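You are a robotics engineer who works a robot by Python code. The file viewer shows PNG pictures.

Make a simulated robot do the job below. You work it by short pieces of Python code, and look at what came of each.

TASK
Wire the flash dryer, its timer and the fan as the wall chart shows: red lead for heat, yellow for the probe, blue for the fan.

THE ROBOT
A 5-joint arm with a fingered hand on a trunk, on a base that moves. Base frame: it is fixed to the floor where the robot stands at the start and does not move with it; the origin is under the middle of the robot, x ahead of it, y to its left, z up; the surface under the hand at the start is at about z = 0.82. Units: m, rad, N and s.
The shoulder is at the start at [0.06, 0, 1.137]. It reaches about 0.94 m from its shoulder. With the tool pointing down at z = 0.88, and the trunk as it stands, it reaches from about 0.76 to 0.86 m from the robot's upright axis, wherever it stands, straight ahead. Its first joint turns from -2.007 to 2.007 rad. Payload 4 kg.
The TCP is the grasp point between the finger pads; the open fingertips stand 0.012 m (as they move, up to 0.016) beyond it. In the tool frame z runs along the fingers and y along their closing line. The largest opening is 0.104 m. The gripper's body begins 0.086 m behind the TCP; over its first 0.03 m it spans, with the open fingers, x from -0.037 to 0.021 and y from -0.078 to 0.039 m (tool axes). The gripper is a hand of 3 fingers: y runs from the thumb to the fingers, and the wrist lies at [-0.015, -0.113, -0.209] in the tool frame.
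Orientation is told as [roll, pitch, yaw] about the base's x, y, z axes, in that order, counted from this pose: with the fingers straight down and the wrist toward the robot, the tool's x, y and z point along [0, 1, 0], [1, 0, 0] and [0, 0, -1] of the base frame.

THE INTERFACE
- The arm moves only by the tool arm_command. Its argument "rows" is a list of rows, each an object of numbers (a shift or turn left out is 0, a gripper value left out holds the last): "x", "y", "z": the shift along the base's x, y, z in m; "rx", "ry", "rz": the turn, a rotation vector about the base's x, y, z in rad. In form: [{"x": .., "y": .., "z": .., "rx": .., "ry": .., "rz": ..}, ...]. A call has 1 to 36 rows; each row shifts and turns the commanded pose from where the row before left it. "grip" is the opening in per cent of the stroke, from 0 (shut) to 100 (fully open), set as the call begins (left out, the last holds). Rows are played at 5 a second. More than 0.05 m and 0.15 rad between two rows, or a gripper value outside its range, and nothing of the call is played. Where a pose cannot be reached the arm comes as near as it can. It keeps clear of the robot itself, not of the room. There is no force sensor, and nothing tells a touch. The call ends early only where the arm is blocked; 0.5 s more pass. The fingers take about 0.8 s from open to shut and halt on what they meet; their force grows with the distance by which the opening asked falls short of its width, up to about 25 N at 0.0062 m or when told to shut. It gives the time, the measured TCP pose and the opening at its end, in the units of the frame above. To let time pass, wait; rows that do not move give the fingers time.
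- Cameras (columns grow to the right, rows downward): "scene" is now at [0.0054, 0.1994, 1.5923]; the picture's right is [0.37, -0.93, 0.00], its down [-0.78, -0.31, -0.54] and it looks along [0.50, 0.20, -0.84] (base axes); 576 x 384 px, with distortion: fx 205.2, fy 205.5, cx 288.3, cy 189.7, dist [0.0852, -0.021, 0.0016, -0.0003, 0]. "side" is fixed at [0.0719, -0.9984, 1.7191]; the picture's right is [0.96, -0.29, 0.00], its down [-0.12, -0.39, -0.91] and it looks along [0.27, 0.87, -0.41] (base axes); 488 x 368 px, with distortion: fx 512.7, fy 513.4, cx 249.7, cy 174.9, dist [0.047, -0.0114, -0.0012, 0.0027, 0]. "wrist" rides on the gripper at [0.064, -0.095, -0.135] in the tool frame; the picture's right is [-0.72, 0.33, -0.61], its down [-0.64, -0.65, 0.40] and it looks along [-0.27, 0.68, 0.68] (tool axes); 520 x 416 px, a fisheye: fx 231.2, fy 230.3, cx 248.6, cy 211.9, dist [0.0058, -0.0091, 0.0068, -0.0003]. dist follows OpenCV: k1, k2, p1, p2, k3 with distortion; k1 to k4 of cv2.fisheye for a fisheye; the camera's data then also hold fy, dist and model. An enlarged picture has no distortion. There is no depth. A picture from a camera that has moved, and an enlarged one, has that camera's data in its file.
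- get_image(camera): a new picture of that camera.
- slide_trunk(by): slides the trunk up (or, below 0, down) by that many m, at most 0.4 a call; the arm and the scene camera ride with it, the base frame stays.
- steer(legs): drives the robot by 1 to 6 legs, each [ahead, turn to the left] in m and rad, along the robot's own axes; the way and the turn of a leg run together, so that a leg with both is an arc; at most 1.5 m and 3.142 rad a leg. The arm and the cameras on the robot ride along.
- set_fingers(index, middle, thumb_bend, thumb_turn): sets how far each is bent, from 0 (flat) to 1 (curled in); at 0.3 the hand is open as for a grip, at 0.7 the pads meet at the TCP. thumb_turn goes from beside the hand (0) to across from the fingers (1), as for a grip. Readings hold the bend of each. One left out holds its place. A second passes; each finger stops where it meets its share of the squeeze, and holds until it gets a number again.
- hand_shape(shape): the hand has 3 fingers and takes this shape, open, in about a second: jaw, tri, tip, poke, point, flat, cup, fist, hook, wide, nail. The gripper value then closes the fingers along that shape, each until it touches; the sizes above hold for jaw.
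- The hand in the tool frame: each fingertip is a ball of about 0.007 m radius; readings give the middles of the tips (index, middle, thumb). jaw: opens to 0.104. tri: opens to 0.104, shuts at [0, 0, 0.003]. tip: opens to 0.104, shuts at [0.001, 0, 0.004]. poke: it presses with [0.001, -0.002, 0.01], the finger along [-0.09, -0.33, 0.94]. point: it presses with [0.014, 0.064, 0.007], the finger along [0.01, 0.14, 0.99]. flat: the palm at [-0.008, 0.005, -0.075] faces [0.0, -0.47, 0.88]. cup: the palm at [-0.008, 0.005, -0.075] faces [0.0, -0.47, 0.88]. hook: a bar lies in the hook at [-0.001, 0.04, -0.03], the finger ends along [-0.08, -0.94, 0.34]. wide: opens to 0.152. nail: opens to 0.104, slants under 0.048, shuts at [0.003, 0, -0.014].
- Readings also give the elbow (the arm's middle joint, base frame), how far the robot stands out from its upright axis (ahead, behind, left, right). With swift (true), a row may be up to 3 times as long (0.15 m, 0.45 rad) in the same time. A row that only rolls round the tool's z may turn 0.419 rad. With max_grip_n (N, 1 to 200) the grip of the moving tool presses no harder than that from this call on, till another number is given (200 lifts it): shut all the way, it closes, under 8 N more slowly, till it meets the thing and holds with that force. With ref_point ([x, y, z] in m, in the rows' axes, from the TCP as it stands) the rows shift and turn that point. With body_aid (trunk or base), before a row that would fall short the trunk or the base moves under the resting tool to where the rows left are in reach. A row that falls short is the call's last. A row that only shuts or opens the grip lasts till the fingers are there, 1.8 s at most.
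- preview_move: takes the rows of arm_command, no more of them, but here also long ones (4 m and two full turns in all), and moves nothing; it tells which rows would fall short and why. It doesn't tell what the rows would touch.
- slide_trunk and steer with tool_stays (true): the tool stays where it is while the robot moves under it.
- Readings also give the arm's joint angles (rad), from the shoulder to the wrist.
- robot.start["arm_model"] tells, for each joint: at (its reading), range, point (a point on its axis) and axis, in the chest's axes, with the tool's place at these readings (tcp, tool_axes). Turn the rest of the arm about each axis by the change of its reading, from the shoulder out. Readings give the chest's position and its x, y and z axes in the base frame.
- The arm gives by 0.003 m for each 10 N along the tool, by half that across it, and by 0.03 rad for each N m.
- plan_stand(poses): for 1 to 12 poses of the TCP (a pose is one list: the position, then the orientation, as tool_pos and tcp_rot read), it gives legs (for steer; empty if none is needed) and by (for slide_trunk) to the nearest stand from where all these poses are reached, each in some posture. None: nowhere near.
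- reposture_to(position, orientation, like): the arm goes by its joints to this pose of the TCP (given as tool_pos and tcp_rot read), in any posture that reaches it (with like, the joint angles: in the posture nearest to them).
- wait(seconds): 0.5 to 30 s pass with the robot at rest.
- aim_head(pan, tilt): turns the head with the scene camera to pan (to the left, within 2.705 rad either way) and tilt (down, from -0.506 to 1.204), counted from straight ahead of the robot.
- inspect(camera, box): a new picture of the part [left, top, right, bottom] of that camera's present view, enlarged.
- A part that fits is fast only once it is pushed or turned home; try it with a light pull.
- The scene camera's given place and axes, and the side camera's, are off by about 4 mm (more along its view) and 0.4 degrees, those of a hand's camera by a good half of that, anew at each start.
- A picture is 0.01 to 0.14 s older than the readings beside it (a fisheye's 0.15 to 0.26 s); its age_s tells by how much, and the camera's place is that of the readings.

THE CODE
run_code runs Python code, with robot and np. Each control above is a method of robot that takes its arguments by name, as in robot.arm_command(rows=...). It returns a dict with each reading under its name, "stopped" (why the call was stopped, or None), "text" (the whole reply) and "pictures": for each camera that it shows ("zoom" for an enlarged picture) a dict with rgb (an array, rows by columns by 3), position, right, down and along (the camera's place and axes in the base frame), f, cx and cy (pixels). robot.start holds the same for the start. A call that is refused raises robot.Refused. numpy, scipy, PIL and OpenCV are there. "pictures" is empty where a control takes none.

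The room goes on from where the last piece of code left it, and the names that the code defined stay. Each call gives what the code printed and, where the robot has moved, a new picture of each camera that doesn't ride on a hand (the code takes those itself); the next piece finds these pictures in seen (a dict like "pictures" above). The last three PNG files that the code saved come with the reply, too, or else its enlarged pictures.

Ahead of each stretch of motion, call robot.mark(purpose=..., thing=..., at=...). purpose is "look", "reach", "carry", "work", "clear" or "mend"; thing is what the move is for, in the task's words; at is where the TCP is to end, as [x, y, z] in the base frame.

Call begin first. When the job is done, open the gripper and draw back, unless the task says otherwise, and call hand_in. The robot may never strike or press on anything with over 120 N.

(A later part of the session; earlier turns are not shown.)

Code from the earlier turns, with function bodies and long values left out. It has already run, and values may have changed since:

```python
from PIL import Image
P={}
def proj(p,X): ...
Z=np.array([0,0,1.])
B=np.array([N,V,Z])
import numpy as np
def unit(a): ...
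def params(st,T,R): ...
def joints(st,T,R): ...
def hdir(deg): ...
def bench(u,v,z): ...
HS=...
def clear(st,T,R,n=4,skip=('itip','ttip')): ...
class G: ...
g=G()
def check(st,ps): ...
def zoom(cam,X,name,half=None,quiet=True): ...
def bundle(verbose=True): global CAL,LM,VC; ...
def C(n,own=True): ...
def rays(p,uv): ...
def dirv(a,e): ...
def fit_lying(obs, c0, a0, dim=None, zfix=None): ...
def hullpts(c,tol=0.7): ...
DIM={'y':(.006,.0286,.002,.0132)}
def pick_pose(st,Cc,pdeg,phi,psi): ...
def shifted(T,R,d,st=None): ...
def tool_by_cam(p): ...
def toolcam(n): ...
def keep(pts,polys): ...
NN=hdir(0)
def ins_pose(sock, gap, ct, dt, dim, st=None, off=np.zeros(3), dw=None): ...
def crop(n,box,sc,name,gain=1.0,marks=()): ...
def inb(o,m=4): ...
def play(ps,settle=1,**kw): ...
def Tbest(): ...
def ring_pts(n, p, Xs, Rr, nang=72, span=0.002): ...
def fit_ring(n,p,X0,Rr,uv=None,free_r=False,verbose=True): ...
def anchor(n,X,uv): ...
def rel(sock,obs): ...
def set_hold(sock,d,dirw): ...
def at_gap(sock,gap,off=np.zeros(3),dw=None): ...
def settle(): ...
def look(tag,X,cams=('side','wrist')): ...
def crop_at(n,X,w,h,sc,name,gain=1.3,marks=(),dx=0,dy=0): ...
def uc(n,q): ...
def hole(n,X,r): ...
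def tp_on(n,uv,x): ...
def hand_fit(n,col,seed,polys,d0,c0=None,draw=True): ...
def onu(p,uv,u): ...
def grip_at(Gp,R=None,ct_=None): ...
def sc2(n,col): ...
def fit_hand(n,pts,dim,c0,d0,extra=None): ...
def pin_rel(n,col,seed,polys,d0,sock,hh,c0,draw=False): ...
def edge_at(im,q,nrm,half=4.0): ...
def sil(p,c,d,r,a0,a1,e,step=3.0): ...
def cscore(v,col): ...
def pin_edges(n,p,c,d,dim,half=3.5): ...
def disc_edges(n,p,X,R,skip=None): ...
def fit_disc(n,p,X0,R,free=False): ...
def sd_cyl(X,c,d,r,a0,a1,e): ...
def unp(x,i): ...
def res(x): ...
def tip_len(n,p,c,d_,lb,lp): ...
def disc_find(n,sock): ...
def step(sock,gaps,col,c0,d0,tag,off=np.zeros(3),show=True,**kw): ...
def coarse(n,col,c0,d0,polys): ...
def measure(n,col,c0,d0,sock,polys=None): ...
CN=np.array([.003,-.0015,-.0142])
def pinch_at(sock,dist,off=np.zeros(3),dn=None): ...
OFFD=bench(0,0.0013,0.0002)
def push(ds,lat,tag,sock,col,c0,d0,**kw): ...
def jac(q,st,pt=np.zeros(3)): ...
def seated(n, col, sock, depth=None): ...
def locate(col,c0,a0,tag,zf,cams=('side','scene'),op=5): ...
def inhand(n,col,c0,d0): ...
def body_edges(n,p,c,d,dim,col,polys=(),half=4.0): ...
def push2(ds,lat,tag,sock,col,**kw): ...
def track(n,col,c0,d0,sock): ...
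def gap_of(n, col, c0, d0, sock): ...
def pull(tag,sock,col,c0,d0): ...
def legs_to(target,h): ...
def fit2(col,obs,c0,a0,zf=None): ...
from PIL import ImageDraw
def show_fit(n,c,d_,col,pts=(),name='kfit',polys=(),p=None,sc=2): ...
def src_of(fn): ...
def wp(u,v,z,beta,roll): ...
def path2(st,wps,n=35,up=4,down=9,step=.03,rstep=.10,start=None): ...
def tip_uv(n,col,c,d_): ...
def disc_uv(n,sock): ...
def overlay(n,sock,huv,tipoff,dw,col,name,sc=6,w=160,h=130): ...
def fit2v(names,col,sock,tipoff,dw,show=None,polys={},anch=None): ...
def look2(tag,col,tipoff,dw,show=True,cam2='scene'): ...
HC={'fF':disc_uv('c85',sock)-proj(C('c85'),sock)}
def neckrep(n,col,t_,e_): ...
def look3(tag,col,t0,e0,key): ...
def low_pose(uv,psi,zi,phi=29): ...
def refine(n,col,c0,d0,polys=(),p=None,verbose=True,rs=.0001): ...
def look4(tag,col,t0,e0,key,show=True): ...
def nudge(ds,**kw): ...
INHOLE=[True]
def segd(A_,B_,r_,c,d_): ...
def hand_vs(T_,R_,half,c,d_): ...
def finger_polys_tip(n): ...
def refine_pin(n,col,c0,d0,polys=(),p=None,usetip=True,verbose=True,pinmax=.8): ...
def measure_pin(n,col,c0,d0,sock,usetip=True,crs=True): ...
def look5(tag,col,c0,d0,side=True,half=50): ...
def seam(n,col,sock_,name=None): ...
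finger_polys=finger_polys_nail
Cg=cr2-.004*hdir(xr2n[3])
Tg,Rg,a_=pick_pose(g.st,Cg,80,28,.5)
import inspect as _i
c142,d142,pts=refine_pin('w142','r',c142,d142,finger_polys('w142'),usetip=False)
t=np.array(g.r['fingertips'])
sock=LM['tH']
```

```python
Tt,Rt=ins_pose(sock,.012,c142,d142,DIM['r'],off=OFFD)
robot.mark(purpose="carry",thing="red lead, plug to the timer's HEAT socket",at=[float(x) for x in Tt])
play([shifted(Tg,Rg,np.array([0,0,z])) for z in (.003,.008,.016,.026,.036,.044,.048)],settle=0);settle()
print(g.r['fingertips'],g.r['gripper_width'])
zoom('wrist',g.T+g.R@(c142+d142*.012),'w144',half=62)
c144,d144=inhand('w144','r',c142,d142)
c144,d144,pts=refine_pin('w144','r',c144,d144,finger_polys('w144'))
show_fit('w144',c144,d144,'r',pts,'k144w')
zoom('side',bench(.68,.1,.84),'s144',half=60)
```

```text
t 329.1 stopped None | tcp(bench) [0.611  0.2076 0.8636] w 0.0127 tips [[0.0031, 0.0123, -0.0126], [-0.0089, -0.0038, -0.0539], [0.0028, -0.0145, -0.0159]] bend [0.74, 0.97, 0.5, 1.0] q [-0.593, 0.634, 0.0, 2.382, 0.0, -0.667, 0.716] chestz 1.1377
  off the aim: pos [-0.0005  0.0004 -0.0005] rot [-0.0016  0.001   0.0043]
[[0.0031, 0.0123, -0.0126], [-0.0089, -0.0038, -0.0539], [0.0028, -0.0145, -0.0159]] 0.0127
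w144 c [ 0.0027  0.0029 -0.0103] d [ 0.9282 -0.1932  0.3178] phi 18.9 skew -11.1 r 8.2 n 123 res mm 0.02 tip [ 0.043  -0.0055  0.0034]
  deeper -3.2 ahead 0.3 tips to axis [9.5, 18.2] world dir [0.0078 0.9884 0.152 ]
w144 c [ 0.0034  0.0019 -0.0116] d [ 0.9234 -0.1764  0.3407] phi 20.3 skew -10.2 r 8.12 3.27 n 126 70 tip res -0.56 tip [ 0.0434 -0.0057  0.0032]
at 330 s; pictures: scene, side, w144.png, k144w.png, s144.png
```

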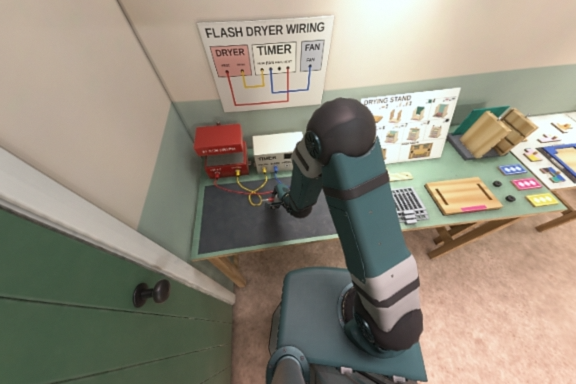

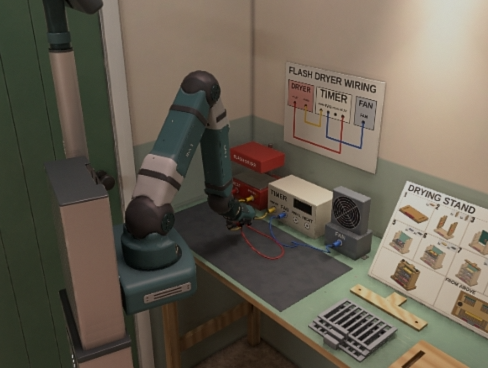

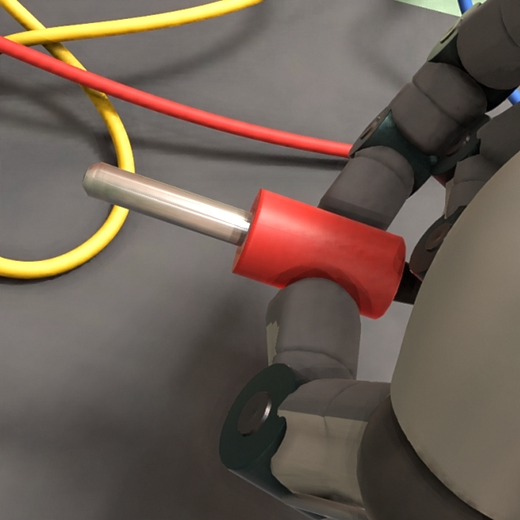

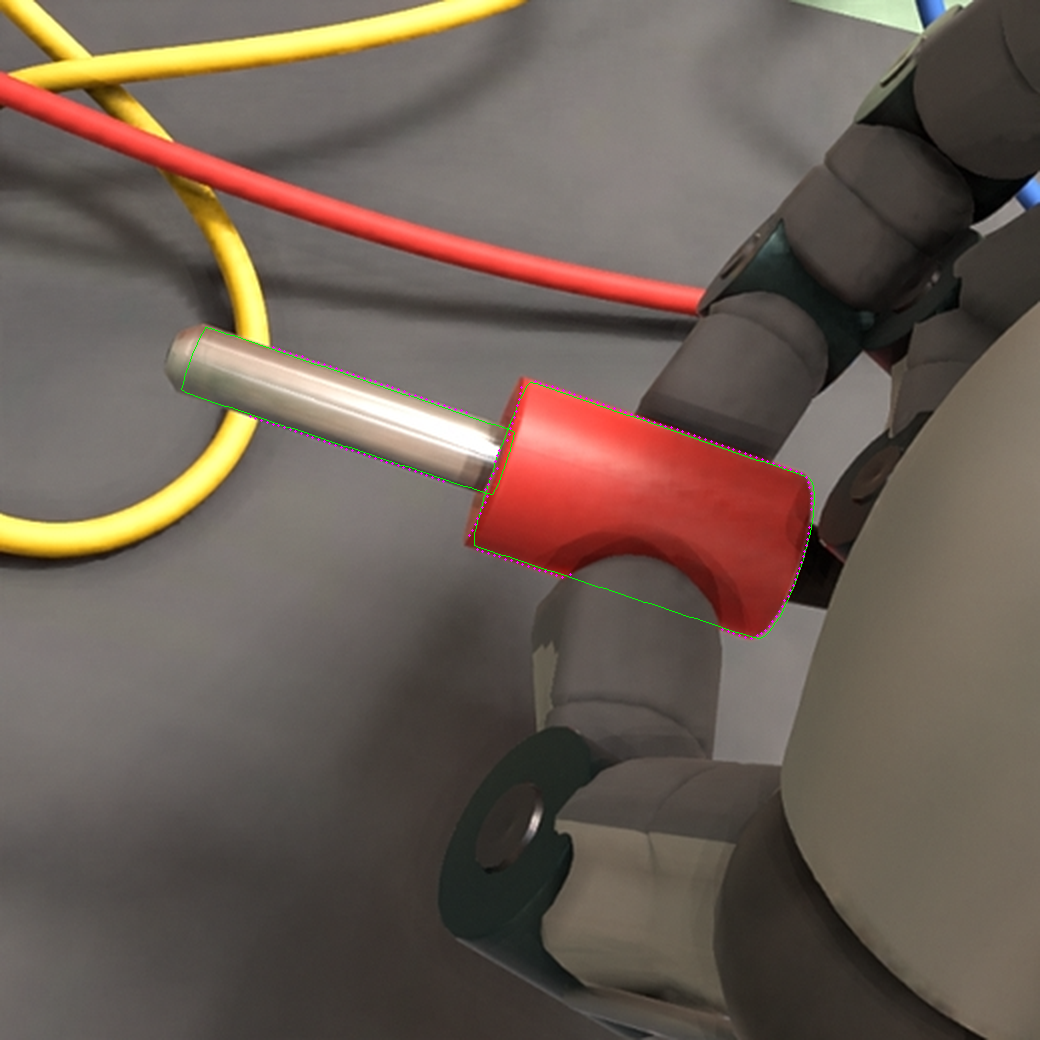

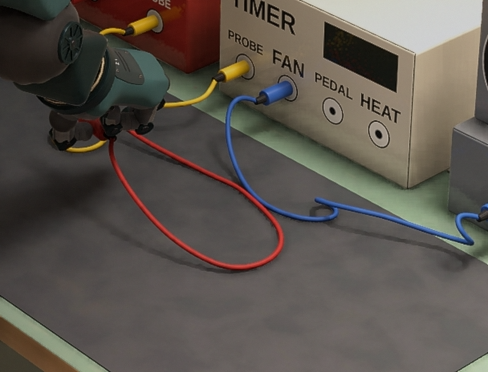

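```python
p=toolcam('w144');o=p['position']
pl=finger_polys('w144')
for k in (0.99,0.975,0.96):
    c0=o+(c144-o)*k
    c_,d_,pts=refine_pin('w144','r',c0,d144,pl)
    t=np.array(g.r['fingertips']);m=(t[0]+t[2])/2;up=np.cross(unit(t[0]-t[2]),d_);up*=-np.sign(up[2])
    print('  deeper',round((c_-m)@up*1000,1),'ahead',round((c_-m)@d_*1000,1),[round(float(np.linalg.norm(np.cross(x-c_,d_)))*1000,1) for x in (t[0],t[2])])
show_fit('w144',c_,d_,'r',pts,'k144w',pl)
```

```text
w144 c [ 0.0038  0.0012 -0.0124] d [ 0.9203 -0.1676  0.3536] phi 21.0 skew -9.6 r 8.07 3.26 n 129 72 tip res -0.25 tip [ 0.0437 -0.006   0.0029]
  deeper -1.1 ahead 1.1 [10.8, 16.2]
w144 c [ 0.0039  0.0012 -0.0125] d [ 0.9191 -0.1644  0.3581] phi 21.3 skew -9.5 r 8.06 3.26 n 128 72 tip res -0.23 tip [ 0.0437 -0.006   0.003 ]
  deeper -1.0 ahead 1.1 [10.9, 16.1]
w144 c [ 0.0041  0.0008 -0.013 ] d [ 0.9168 -0.1583  0.3667] phi 21.8 skew -9.1 r 8.03 3.25 n 128 72 tip res -0.08 tip [ 0.0438 -0.0061  0.0029]
  deeper -0.5 ahead 1.2 [11.3, 15.6]
at 330 s; pictures: k144w.png
```

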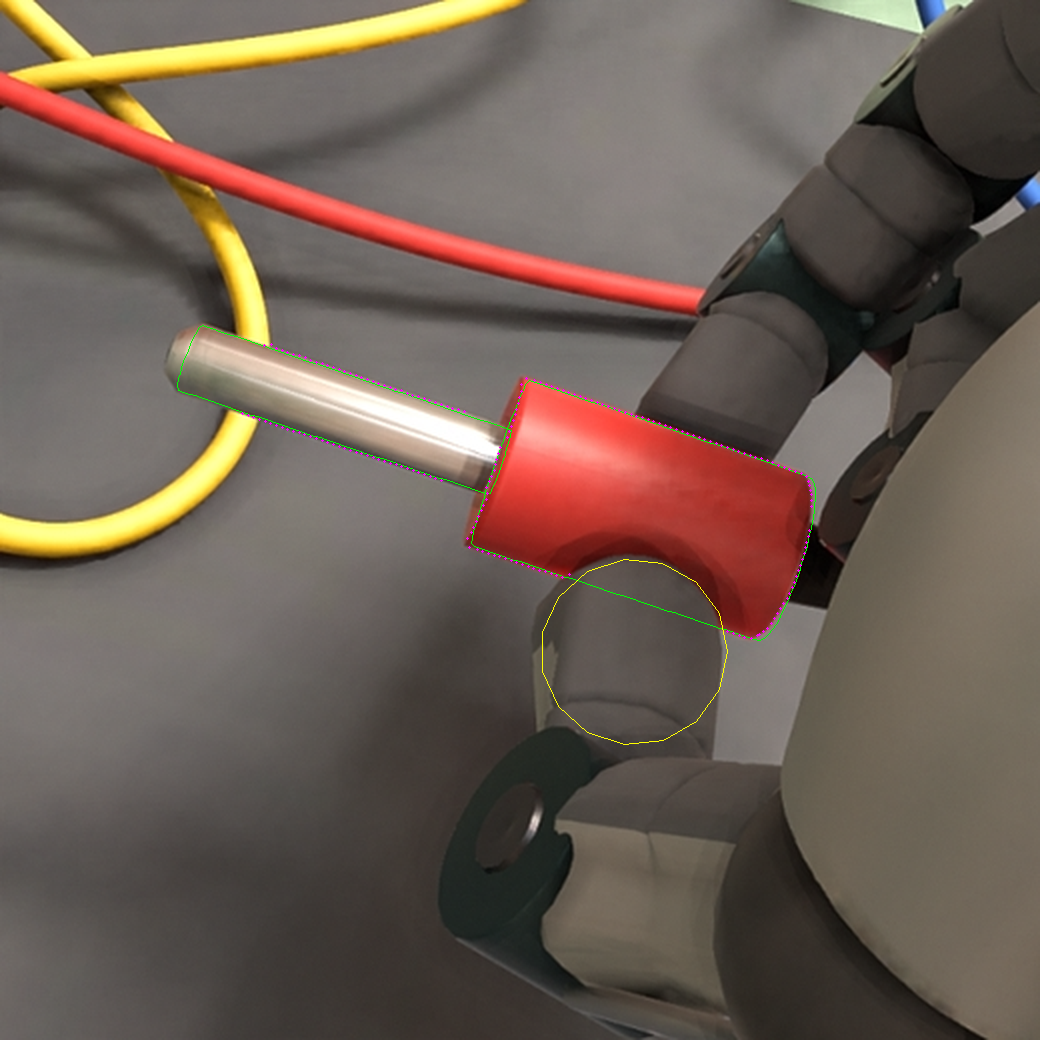

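```python
def rep(c_,d_):
    t=np.array(g.r['fingertips']);m=(t[0]+t[2])/2;up=np.cross(unit(t[0]-t[2]),d_);up*=-np.sign(up[2])
    print('  deeper',round((c_-m)@up*1000,1),'ahead',round((c_-m)@d_*1000,1),[round(float(np.linalg.norm(np.cross(x-c_,d_)))*1000,1) for x in (t[0],t[2])],'world',B@g.R@d_)
cb,db=c_.copy(),d_.copy()
tipb=cb+db*(DIM['r'][1]/2+DIM['r'][3])
for k,kt in ((0.985,1),(0.97,1),(.97,.98),(.95,.98)):
    c0=o+(cb-o)*k;t0=o+(tipb-o)*kt;d0=unit(t0-c0)
    for j in range(2):
        c0,d0,pts=refine_pin('w144','r',c0,d0,pl,verbose=j==1)
    rep(c0,d0)
show_fit('w144',c0,d0,'r',pts,'k144w',pl)
```

```text
w144 c [ 0.0048 -0.0003 -0.0144] d [ 0.9086 -0.1385  0.394 ] phi 23.4 skew -8.0 r 7.96 3.23 n 125 71 tip res None tip [ 0.0441 -0.0063  0.0027]
  deeper 0.9 ahead 1.5 [12.6, 14.4] world [0.0658 0.9949 0.0759]
w144 c [ 0.0051 -0.0008 -0.015 ] d [ 0.9039 -0.128   0.4082] phi 24.3 skew -7.4 r 7.92 3.22 n 124 71 tip res None tip [ 0.0442 -0.0064  0.0027]
  deeper 1.6 ahead 1.6 [13.3, 13.9] world [0.0766 0.9952 0.0612]
w144 c [ 0.0052 -0.001  -0.0152] d [ 0.9039 -0.1281  0.4081] phi 24.3 skew -7.4 r 7.91 3.22 n 124 71 tip res None tip [ 0.0443 -0.0065  0.0024]
  deeper 1.8 ahead 1.6 [13.5, 13.7] world [0.0765 0.9952 0.0614]
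w144 c [ 0.0052 -0.001  -0.0153] d [ 0.9039 -0.1282  0.4081] phi 24.3 skew -7.4 r 7.9 3.22 n 124 71 tip res -1.05 tip [ 0.0444 -0.0066  0.0024]
  deeper 1.9 ahead 1.6 [13.5, 13.7] world [0.0764 0.9952 0.0614]
at 330 s; pictures: k144w.png
```

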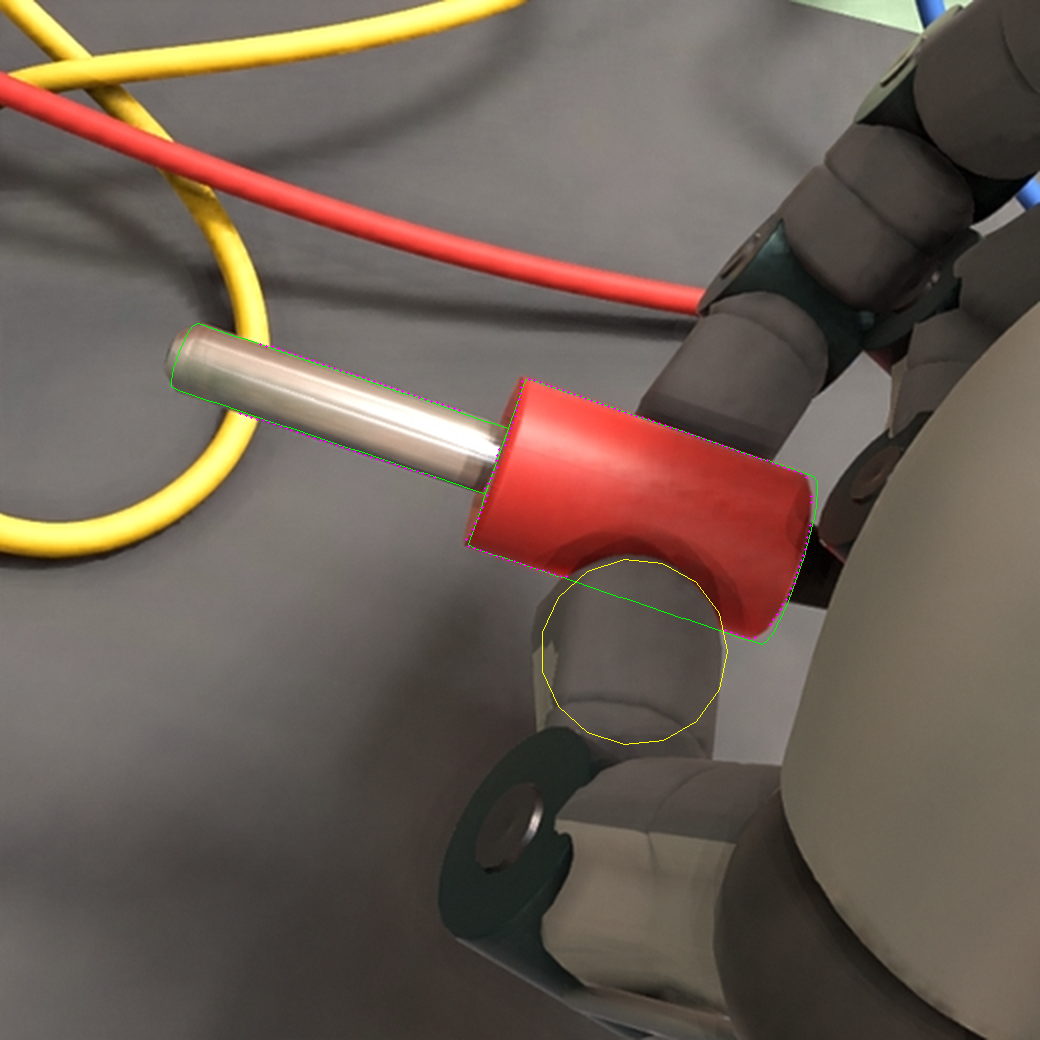

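```python
c144,d144=c0.copy(),d0.copy()
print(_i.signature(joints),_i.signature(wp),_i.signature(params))
for gap in (.012,-.0294):
    T_,R_=ins_pose(sock,gap,c144,d144,DIM['r'],off=OFFD)
    print(gap,B@T_,np.round(params(g.st,T_,R_),3),clear(g.st,T_,R_,5))
    try:
        J=joints(T_,R_)
    except Exception as e:
        print(e);J=joints(g.st,T_,R_)
    print({k:(B@(v[0] if isinstance(v,tuple) else v)).round(3).tolist() for k,v in J.items()} if isinstance(J,dict) else J)
print(np.round(params(g.st,g.Tc,g.Rc),3))
zoom('scene',bench(.70,.08,.83),'c144',half=40)
```

```text
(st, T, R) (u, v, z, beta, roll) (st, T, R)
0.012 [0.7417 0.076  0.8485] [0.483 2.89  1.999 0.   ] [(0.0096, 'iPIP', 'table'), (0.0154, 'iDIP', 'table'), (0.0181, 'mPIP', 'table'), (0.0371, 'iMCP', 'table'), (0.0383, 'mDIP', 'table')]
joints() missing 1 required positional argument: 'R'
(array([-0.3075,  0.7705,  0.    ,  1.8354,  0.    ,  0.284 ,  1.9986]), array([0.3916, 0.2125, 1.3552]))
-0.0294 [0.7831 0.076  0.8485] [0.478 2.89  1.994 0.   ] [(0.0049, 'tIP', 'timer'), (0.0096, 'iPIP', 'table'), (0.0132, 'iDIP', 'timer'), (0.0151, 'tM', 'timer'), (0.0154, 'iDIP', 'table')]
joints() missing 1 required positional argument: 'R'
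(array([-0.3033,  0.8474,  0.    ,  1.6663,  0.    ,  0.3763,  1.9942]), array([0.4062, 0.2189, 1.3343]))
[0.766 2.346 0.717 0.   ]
at 330 s; pictures: c144.png
```

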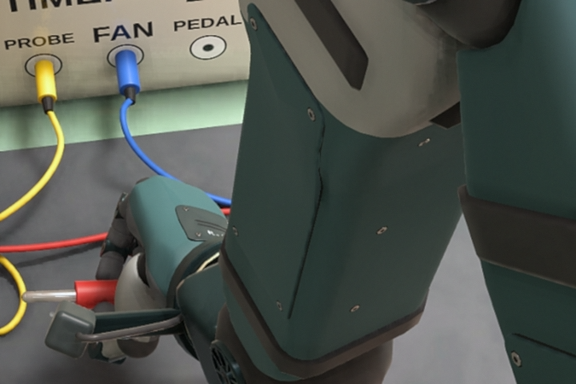

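```python
print(HS if not isinstance(HS,dict) else {k:v for k,v in HS.items()})
for gap in (.012,-.0294):
    T_,R_=ins_pose(sock,gap,c144,d144,DIM['r'],off=OFFD)
    it=HS.items() if isinstance(HS,dict) else [(h[0],h[1:]) for h in HS]
    for k,v in it:
        print(gap,k,(B@(T_+R_@np.array(v[0]))).round(3),v[1])
Image.fromarray(P['s144']['rgb']).resize((1220,920),Image.BICUBIC).save('k144s.png')
```

```text
{'itip': ((0.002, 0.013, -0.014), 0.007), 'iDIP': ((0.003, 0.028, -0.024), 0.01), 'iPIP': ((0.009, 0.048, -0.034), 0.011), 'iMCP': ((0.011, 0.032, -0.06), 0.013), 'mMCP': ((-0.015, 0.028, -0.076), 0.013), 'mPIP': ((-0.014, 0.031, -0.036), 0.01), 'ttip': ((0.002, -0.013, -0.014), 0.007), 'tIP': ((0.001, -0.037, -0.022), 0.011), 'tM': ((0, -0.03, -0.05), 0.014), 'tb': ((0, -0.033, -0.079), 0.02), 'palm': ((-0.008, 0, -0.095), 0.03), 'palm2': ((-0.01, -0.04, -0.118), 0.035), 'flange': ((-0.015, -0.068, -0.15), 0.046), 'wrist': ((-0.015, -0.113, -0.209), 0.062), 'cam': ((np.float64(0.06390266133190457), np.float64(-0.09906505441670022), np.float64(-0.14126345683650468)), 0.013), 'mtip': ((-0.009, -0.003, -0.046), 0.008), 'mDIP': ((-0.011, 0.002, -0.035), 0.009), 'camb': ((np.float64(0.06879316904742148), np.float64(-0.11138797381026175), np.float64(-0.15343837334152657)), 0.013)}
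0.012 itip [0.736 0.058 0.85 ] 0.007
0.012 iDIP [0.731 0.041 0.848] 0.01
0.012 iPIP [0.73  0.018 0.843] 0.011
0.012 iMCP [0.723 0.014 0.872] 0.013
0.012 mMCP [0.693 0.017 0.88 ] 0.013
0.012 mPIP [0.71  0.038 0.85 ] 0.01
0.012 ttip [0.739 0.077 0.868] 0.007
0.012 tIP [0.738 0.09  0.889] 0.011
0.012 tM [0.725 0.069 0.904] 0.014
0.012 tb [0.714 0.055 0.927] 0.02
0.012 palm [0.696 0.025 0.914] 0.03
0.012 palm2 [0.69  0.041 0.957] 0.035
0.012 flange [0.676 0.046 0.997] 0.046
0.012 wrist [0.657 0.045 1.069] 0.062
0.012 cam [0.754 0.045 1.029] 0.013
0.012 mtip [0.715 0.055 0.881] 0.008
0.012 mDIP [0.717 0.058 0.87 ] 0.009
0.012 camb [0.756 0.045 1.047] 0.013
-0.0294 itip [0.777 0.058 0.85 ] 0.007
-0.0294 iDIP [0.772 0.041 0.848] 0.01
-0.0294 iPIP [0.771 0.018 0.843] 0.011
-0.0294 iMCP [0.764 0.014 0.872] 0.013
-0.0294 mMCP [0.735 0.017 0.881] 0.013
-0.0294 mPIP [0.752 0.038 0.85 ] 0.01
-0.0294 ttip [0.781 0.077 0.868] 0.007
-0.0294 tIP [0.78  0.09  0.889] 0.011
-0.0294 tM [0.766 0.069 0.904] 0.014
-0.0294 tb [0.755 0.055 0.927] 0.02
-0.0294 palm [0.737 0.025 0.914] 0.03
-0.0294 palm2 [0.731 0.042 0.957] 0.035
-0.0294 flange [0.717 0.046 0.997] 0.046
-0.0294 wrist [0.699 0.045 1.069] 0.062
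-0.0294 cam [0.796 0.045 1.029] 0.013
-0.0294 mtip [0.757 0.055 0.881] 0.008
-0.0294 mDIP [0.759 0.058 0.87 ] 0.009
-0.0294 camb [0.797 0.045 1.047] 0.013
at 330 s; pictures: k144s.png
```

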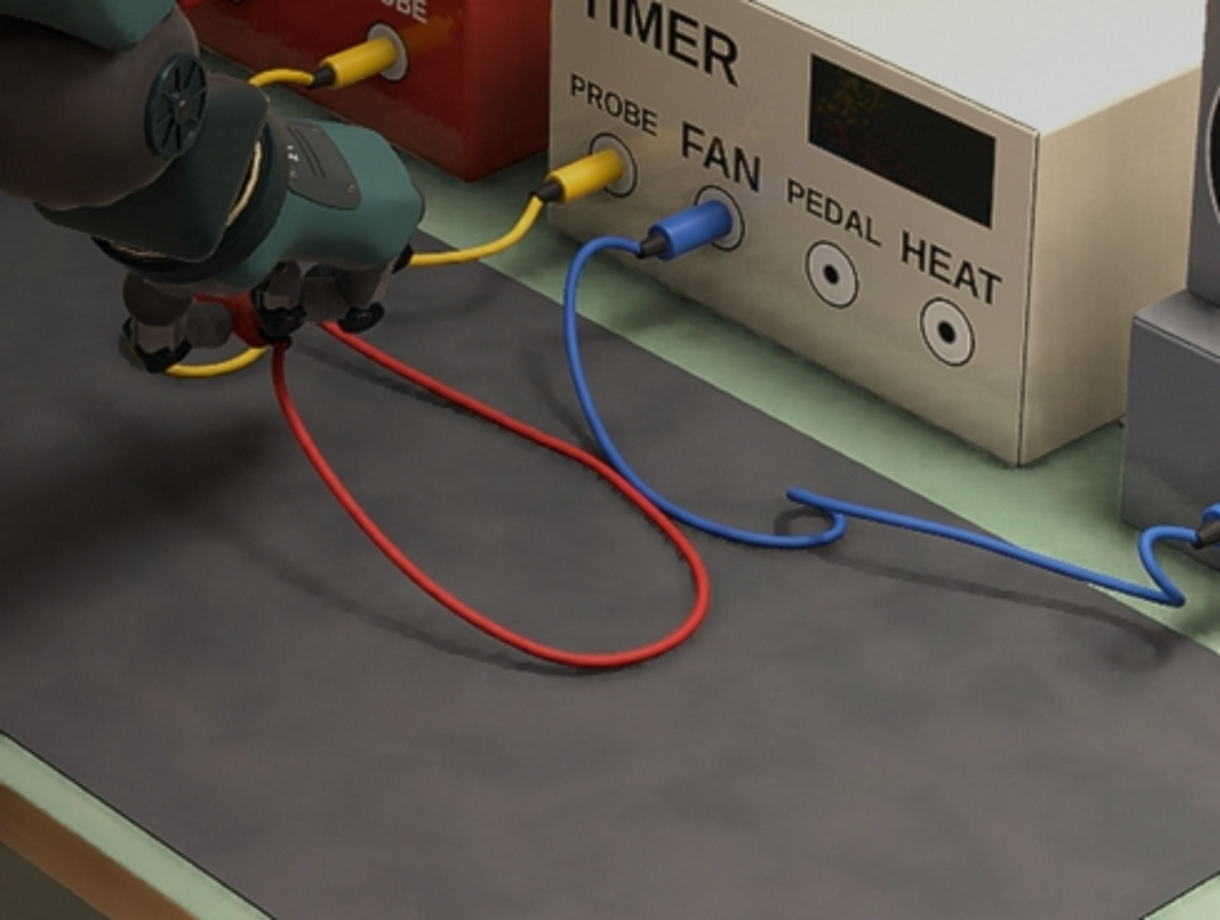

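```python
Tt,Rt=ins_pose(sock,.012,c144,d144,DIM['r'],off=OFFD)
pt=params(g.st,Tt,Rt);bt=B@Tt
wps=[wp(.655,.150,.884,2.60,1.30),wp(.715,.092,.878,2.85,1.90),wp(bt[0]-.004,bt[1]+.001,bt[2]+.012,pt[1],pt[2]),(Tt,Rt)]
ps=path2(g.st,wps,n=26,up=4,down=9)
print(len(ps));check(g.st,ps)
tipt=c144+d144*(DIM['r'][1]/2+DIM['r'][3])
for T_,R_ in ps[::2]+[ps[-1]]:
    print((B@(T_+R_@tipt)).round(3),(B@R_@d144).round(2),clear(g.st,T_,R_,2))
```

```text
26
26 rows; least clearance (0.0096, 'iPIP', 'table') joint margins [1.3659 0.8723 0.1842 1.3407 1.0034]
[0.614 0.247 0.883] [0.09 0.99 0.07] [(0.0511, 'tIP', 'table'), (0.055, 'iDIP', 'table')]
[0.622 0.239 0.888] [0.16 0.98 0.1 ] [(0.0565, 'tIP', 'table'), (0.057, 'iDIP', 'table')]
[0.637 0.224 0.896] [0.29 0.95 0.14] [(0.0601, 'iDIP', 'table'), (0.061, 'mPIP', 'table')]
[0.654 0.207 0.903] [0.43 0.88 0.17] [(0.062, 'iDIP', 'table'), (0.0621, 'mPIP', 'table')]
[0.671 0.189 0.906] [0.57 0.8  0.19] [(0.0616, 'mPIP', 'table'), (0.0619, 'iDIP', 'table')]
[0.689 0.17  0.907] [0.69 0.7  0.19] [(0.0592, 'mPIP', 'table'), (0.0597, 'iDIP', 'table')]
[0.705 0.151 0.905] [0.8  0.57 0.17] [(0.0555, 'iPIP', 'table'), (0.0562, 'mPIP', 'table')]
[0.721 0.131 0.902] [0.89 0.43 0.14] [(0.0503, 'iPIP', 'table'), (0.0531, 'iDIP', 'table')]
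[0.737 0.11  0.898] [0.96 0.28 0.09] [(0.0453, 'iPIP', 'table'), (0.0495, 'iDIP', 'table')]
[0.753 0.092 0.894] [0.99 0.15 0.05] [(0.0411, 'iPIP', 'table'), (0.0462, 'iDIP', 'table')]
[0.768 0.076 0.886] [1.   0.05 0.02] [(0.0339, 'iPIP', 'table'), (0.0396, 'iDIP', 'table')]
[0.779 0.067 0.874] [1. 0. 0.] [(0.0222, 'iPIP', 'table'), (0.028, 'iDIP', 'table')]
[0.783 0.066 0.863] [ 1.  0. -0.] [(0.0112, 'iPIP', 'table'), (0.017, 'iDIP', 'table')]
[0.784 0.066 0.861] [ 1. -0. -0.] [(0.0096, 'iPIP', 'table'), (0.0154, 'iDIP', 'table')]
at 330 s; pictures: none, as the robot has not moved
```

```python
robot.mark(purpose="carry",thing="red lead, plug to the timer's HEAT socket",at=[float(x) for x in Tt])
play(ps,settle=0,grip=0,max_grip_n=12);settle()
print(g.r['fingertips'],g.r['gripper_width'])
zoom('wrist',sock-.028*NN,'w145',half=62)
zoom('side',sock-.02*NN,'s145',half=24)
zoom('scene',sock-.02*NN,'c145',half=16)
```

```text
t 335.1 stopped None | tcp(bench) [0.7403 0.0748 0.8465] w 0.0099 tips [[0.0031, 0.0123, -0.0126], [-0.0091, -0.0026, -0.0568], [0.0034, -0.0147, -0.0143]] bend [0.74, 1.0, 0.5, 1.0] q [-0.309, 0.771, 0.0, 1.834, 0.0, 0.288, 1.995] chestz 1.1377
  off the aim: pos [-0.0014 -0.0012 -0.002 ] rot [-0.0024  0.0039  0.0045]
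[[0.0031, 0.0123, -0.0126], [-0.0091, -0.0026, -0.0568], [0.0034, -0.0147, -0.0143]] 0.0097
at 336 s; pictures: scene, side, w145.png, s145.png, c145.png
```

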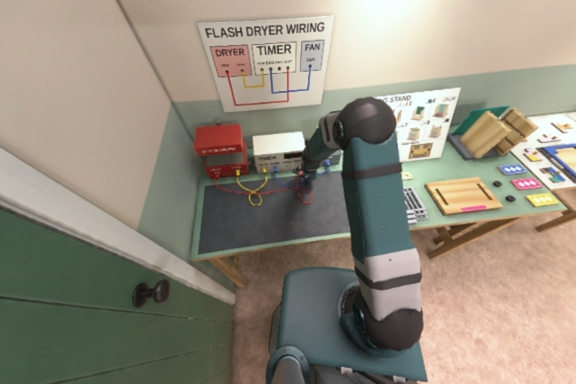

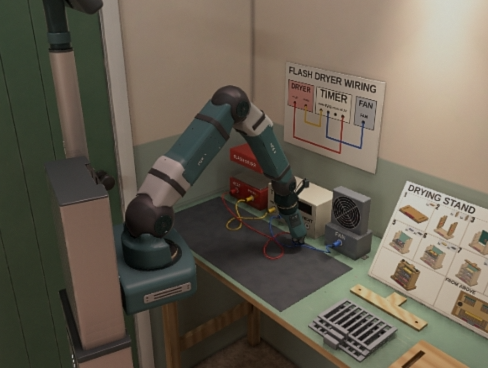

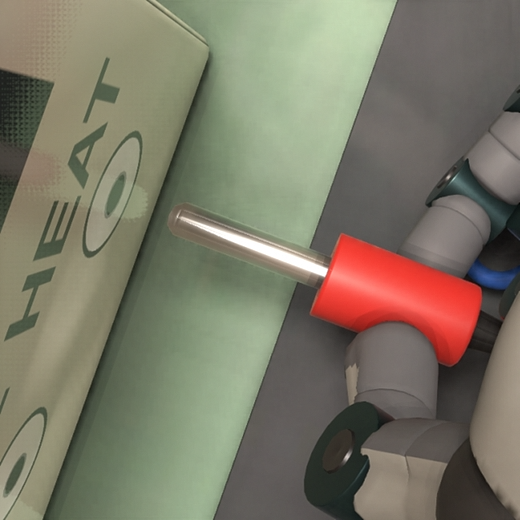

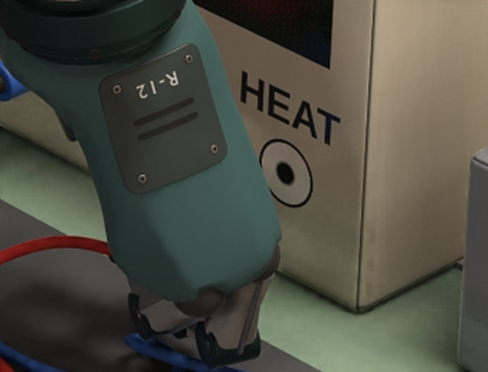

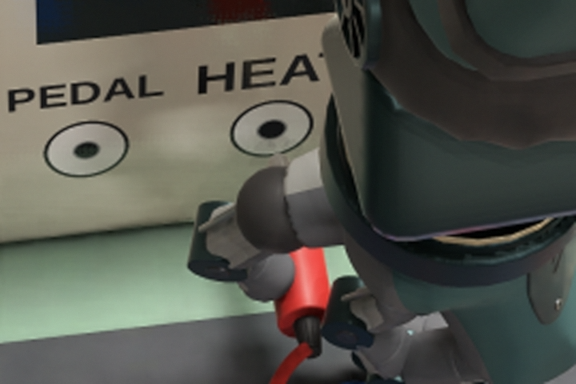

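```python
pl=finger_polys('w145')
c_,d_=coarse('w145','r',c144,d144,pl)
for j in range(3): c_,d_,pts=refine_pin('w145','r',c_,d_,pl,verbose=j==2)
rep(c_,d_)
try:
    dd145,dw145,c145,d145=measure_pin('w145','r',c_,d_,sock,crs=False)
except Exception as e:
    import traceback;traceback.print_exc()
zoom('scene',sock-.007*NN,'c145b',half=6)
Image.fromarray(P['c145b']['rgb']).resize((1152,768),Image.BICUBIC).save('k145c.png')
```

```text
w145 c [ 0.0052 -0.0001 -0.0132] d [ 0.9224 -0.12    0.3671] phi 21.7 skew -6.9 r 7.96 3.07 n 132 70 tip res 0.52 tip [ 0.0451 -0.0053  0.0027]
  deeper 0.6 ahead 1.7 [12.2, 14.7] world [ 0.9992 -0.0316  0.0241]
w145 c [ 0.0052 -0.0002 -0.0132] d [ 0.9224 -0.1201  0.367 ] phi 21.7 skew -6.9 r 7.95 3.07 n 132 70 tip res 0.53 tip [ 0.0452 -0.0054  0.0027]
  tip-hole mm by pose [-11.32   0.52  -1.55] by disc size [-11.53   0.42  -0.75] 31 | dir [ 0.9992 -0.0303  0.0255] | deeper 0.6 ahead 1.7
at 336 s; pictures: k145w.png, c145b.png, k145c.png
```

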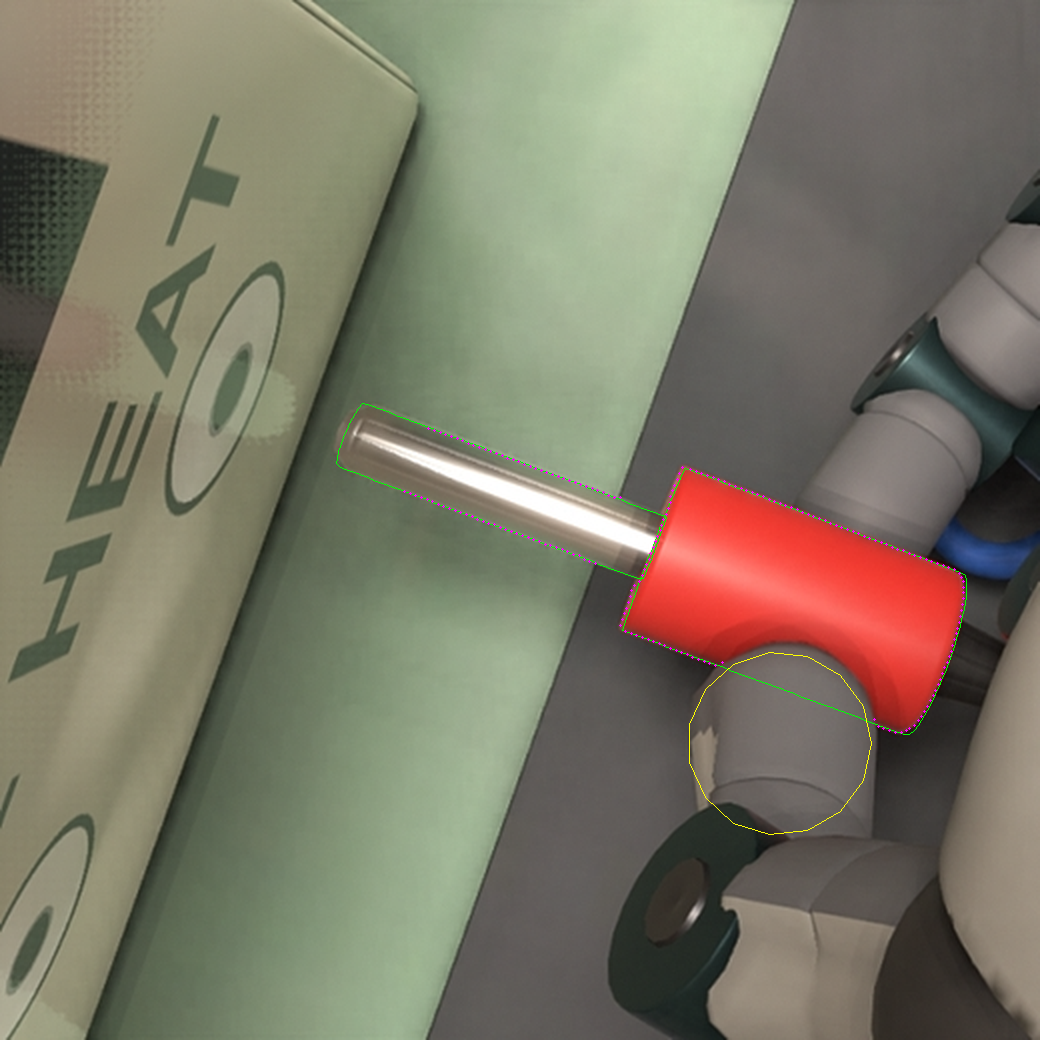

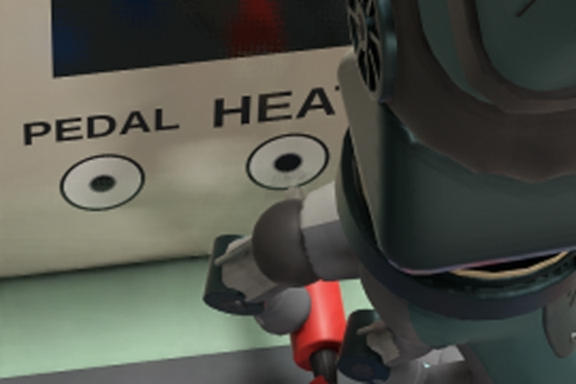

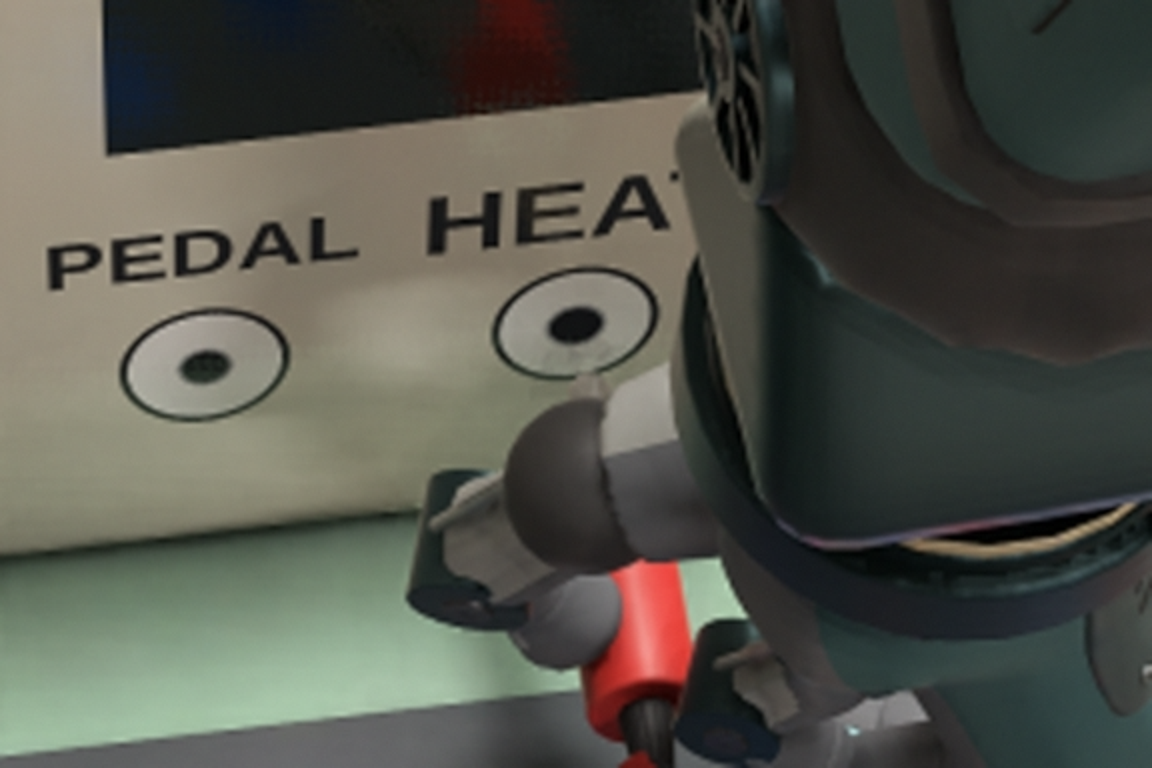

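```python
hw=disc_uv('w145',sock);tw_=tip_uv('w145','r',c145,d145)
hc=disc_uv('c145b',sock);print(hc*2)
for ty in (374,378,382):
    rel(sock,[('w145',hw,tw_),('c145b',hc,np.array([587,ty])/2-.25)])
INHOLE[0]=False
HC['tH']=hc-proj(C('c145b'),sock)
t145,e145=fit2v(['w145','c145b'],'r',sock,dd145,dw145,'k145c',anch={'c145b':hc})
```

```text
[573.9148 322.579 ]
tip - hole (u,v,z) [-0.012   0.0002  0.0028] [0.0003, 0.0003]
tip - hole (u,v,z) [-0.0119  0.0002  0.0018] [0.0002, 0.0002]
tip - hole (u,v,z) [-0.0117  0.0002  0.0009] [0.0001, 0.0001]
two views: tip-hole mm [-11.09   0.12   0.11] front-panel [-40.46   1.15  -0.86] dir [ 0.9988 -0.0351  0.0331] r 7.89 {'w145': 134, 'c145b': 31}
at 336 s; pictures: k145c.png
```

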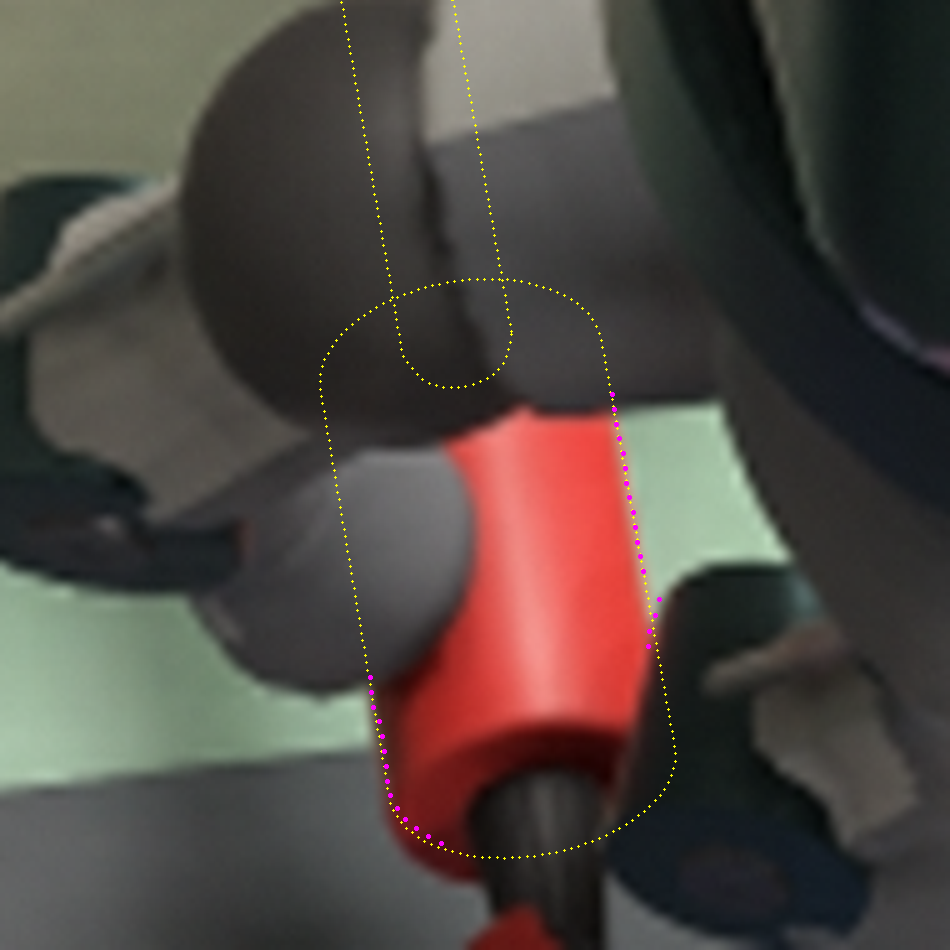

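```python
ims=[]
for j in range(6):
    zoom('scene',sock-.028*NN,'c145c',half=6);ims.append(P['c145c']['rgb'].astype(float))
av=np.mean(ims,0);print(np.std(ims,0).mean())
hc=disc_uv('c145c',sock);pa=anchor('c145c',sock,hc)
def outline(pa,tip,dw,col='r'):
    dim=DIM[col];out=[]
    e1=unit(np.cross(dw,Z));e2=np.cross(dw,e1)
    for s_,r_ in ((0,.0018),(.0012,dim[2]),(dim[3],dim[0]),(dim[3]+dim[1],dim[0])):
        out.append(np.array([proj(pa,tip-dw*s_+r_*(np.cos(a)*e1+np.sin(a)*e2)) for a in np.linspace(0,6.28,60)]))
    return np.concatenate(out)
def panel(av,pts,x0,y0,w,h,sc,gam=1,lo=0,hi=255):
    a=np.clip((av[y0:y0+h,x0:x0+w]-lo)/(hi-lo),0,1)**gam*255
    I=Image.fromarray(a.astype(np.uint8)).resize((w*sc,h*sc),Image.BICUBIC);dr=ImageDraw.Draw(I)
    for q in pts:
        x=(q-[x0,y0]+.5)*sc;dr.ellipse([x[0]-1,x[1]-1,x[0]+1,x[1]+1],fill=(0,255,255))
    return I
o_=outline(pa,sock+dd145,dw145)
ut=proj(pa,sock+dd145).astype(int);ur=proj(pa,sock+dd145-dw145*.057).astype(int);print(ut,ur)
I=Image.new('RGB',(1200,1200))
I.paste(panel(av,[],ut[0]-30,ut[1]-38,60,60,10,1,60,200),(0,0));I.paste(panel(av,o_,ut[0]-30,ut[1]-38,60,60,10,1,60,200),(600,0))
I.paste(panel(av,[],ur[0]-37,ur[1]-40,75,75,8,.6),(0,600));I.paste(panel(av,o_,ur[0]-37,ur[1]-40,75,75,8,.6),(600,600));I.save('k145c.png')
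```

```text
0.6638901147493979
[275 144] [305 307]
at 336 s; pictures: c145c.png, k145c.png
```

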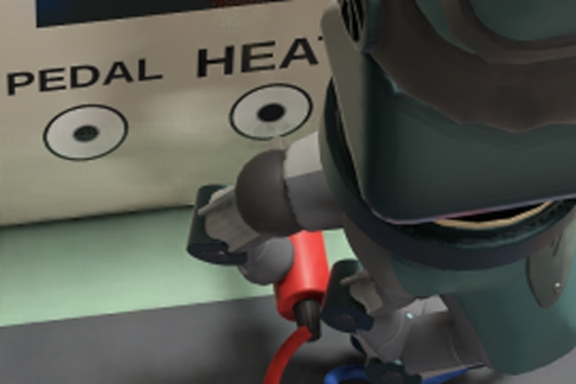

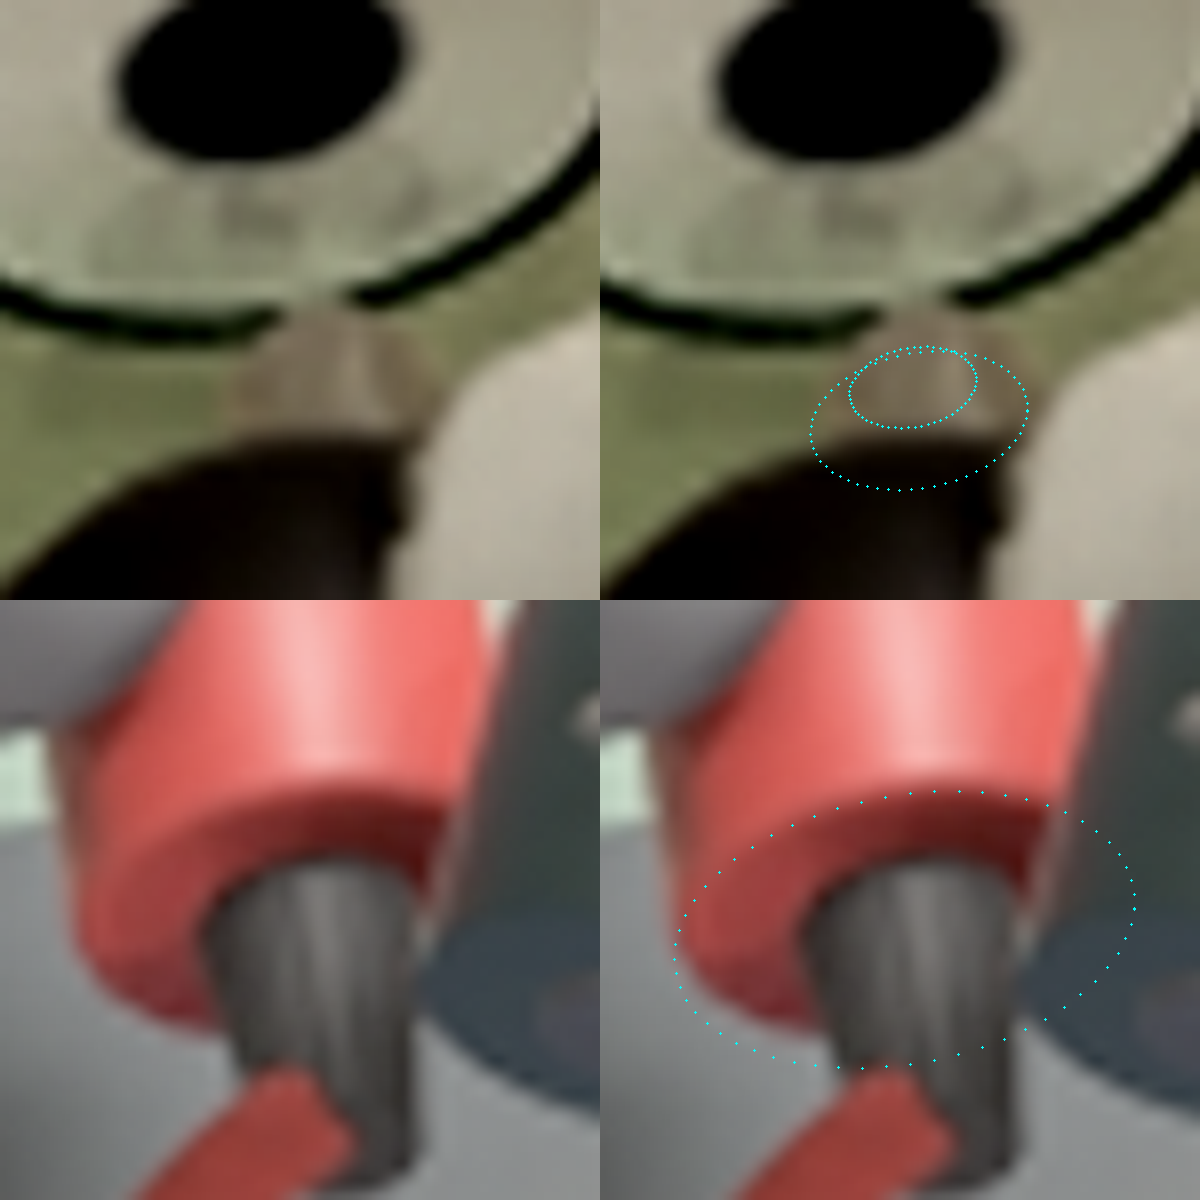

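```python
mT=CN.copy()
set_hold(sock,B.T@np.array([-.0114,.0001,.0005]),B.T@np.array([.999,-.035,.036]))
ps=[at_gap(sock,gp,dw=unit(NN+B.T@np.array([0,-.035,.036])*k)) for gp,k in ((.0092,.7),(.006,.3),(.0038,.05),(.003,0))]
robot.mark(purpose="work",thing="red lead, plug into the timer's HEAT socket",at=[float(x) for x in at_gap(sock,-.0294)[0]])
check(g.st,ps)
play(ps,settle=0,grip=0,max_grip_n=14);settle()
print(g.r['fingertips'],g.r['gripper_width'])
zoom('wrist',sock-.026*NN,'w146',half=58)
pl=finger_polys('w146');c_,d_=c145,d145
for j in range(3): c_,d_,pts=refine_pin('w146','r',c_,d_,pl,verbose=j==2,usetip=False)
dd146,dw146,c146,d146=measure_pin('w146','r',c_,d_,sock,crs=False,usetip=False)
def headview(tag,dd,dw):
    ims=[]
    for j in range(4):
        zoom('scene',sock-.024*NN,'c'+tag,half=6);ims.append(P['c'+tag]['rgb'].astype(float))
    av=np.mean(ims,0);hc=proj(C('c'+tag),sock)+HC['tH'];pa=anchor('c'+tag,sock,hc)
    o_=outline(pa,sock+dd,dw)
    ut=proj(pa,sock-.002*NN).astype(int);ur=proj(pa,sock+dd-dw*.057).astype(int)
    I=Image.new('RGB',(1200,1200))
    I.paste(panel(av,[],ut[0]-37,ut[1]-37,75,75,8,1,20,200),(0,0));I.paste(panel(av,o_,ut[0]-37,ut[1]-37,75,75,8,1,20,200),(600,0))
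    I.paste(panel(av,[],ur[0]-37,ur[1]-40,75,75,8,.6),(0,600));I.paste(panel(av,o_,ur[0]-37,ur[1]-40,75,75,8,.6),(600,600));I.save('k'+tag+'c.png')
headview('146',dd146,dw146)
```

```text
4 rows; least clearance (0.0098, 'iPIP', 'table') joint margins [1.649  1.0907 0.7482 1.6426 1.0159]
t 336.8 stopped None | tcp(bench) [0.7483 0.0753 0.8485] w 0.0096 tips [[0.003, 0.0111, -0.0127], [-0.009, -0.0015, -0.0572], [0.0034, -0.0147, -0.0143]] bend [0.74, 1.0, 0.5, 1.0] q [-0.305, 0.792, 0.0, 1.772, 0.0, 0.363, 1.962] chestz 1.1377
  off the aim: pos [-0.0009  0.0011 -0.0009] rot [ 0.0015 -0.0004 -0.    ]
[[0.003, 0.0111, -0.0127], [-0.009, -0.0015, -0.0572], [0.0034, -0.0147, -0.0143]] 0.0096
w146 c [ 0.0054 -0.0007 -0.0141] d [ 0.9205 -0.1078  0.3755] phi 22.2 skew -6.2 r 7.93 3.11 n 141 76 tip res None tip [ 0.0453 -0.0053  0.0022]
w146 c [ 0.0052 -0.0004 -0.0137] d [ 0.9229 -0.1133  0.3681] phi 21.7 skew -6.5 r 7.95 3.11 n 143 77 tip res None tip [ 0.0452 -0.0053  0.0023]
  tip-hole mm by pose [-2.72  0.79 -1.75] by disc size [-2.86  0.7  -0.95] 22 | dir [ 0.9999 -0.006  -0.0109] | deeper 1.0 ahead 1.6
at 337 s; pictures: scene, side, k146w.png, c146.png, k146c.png
```

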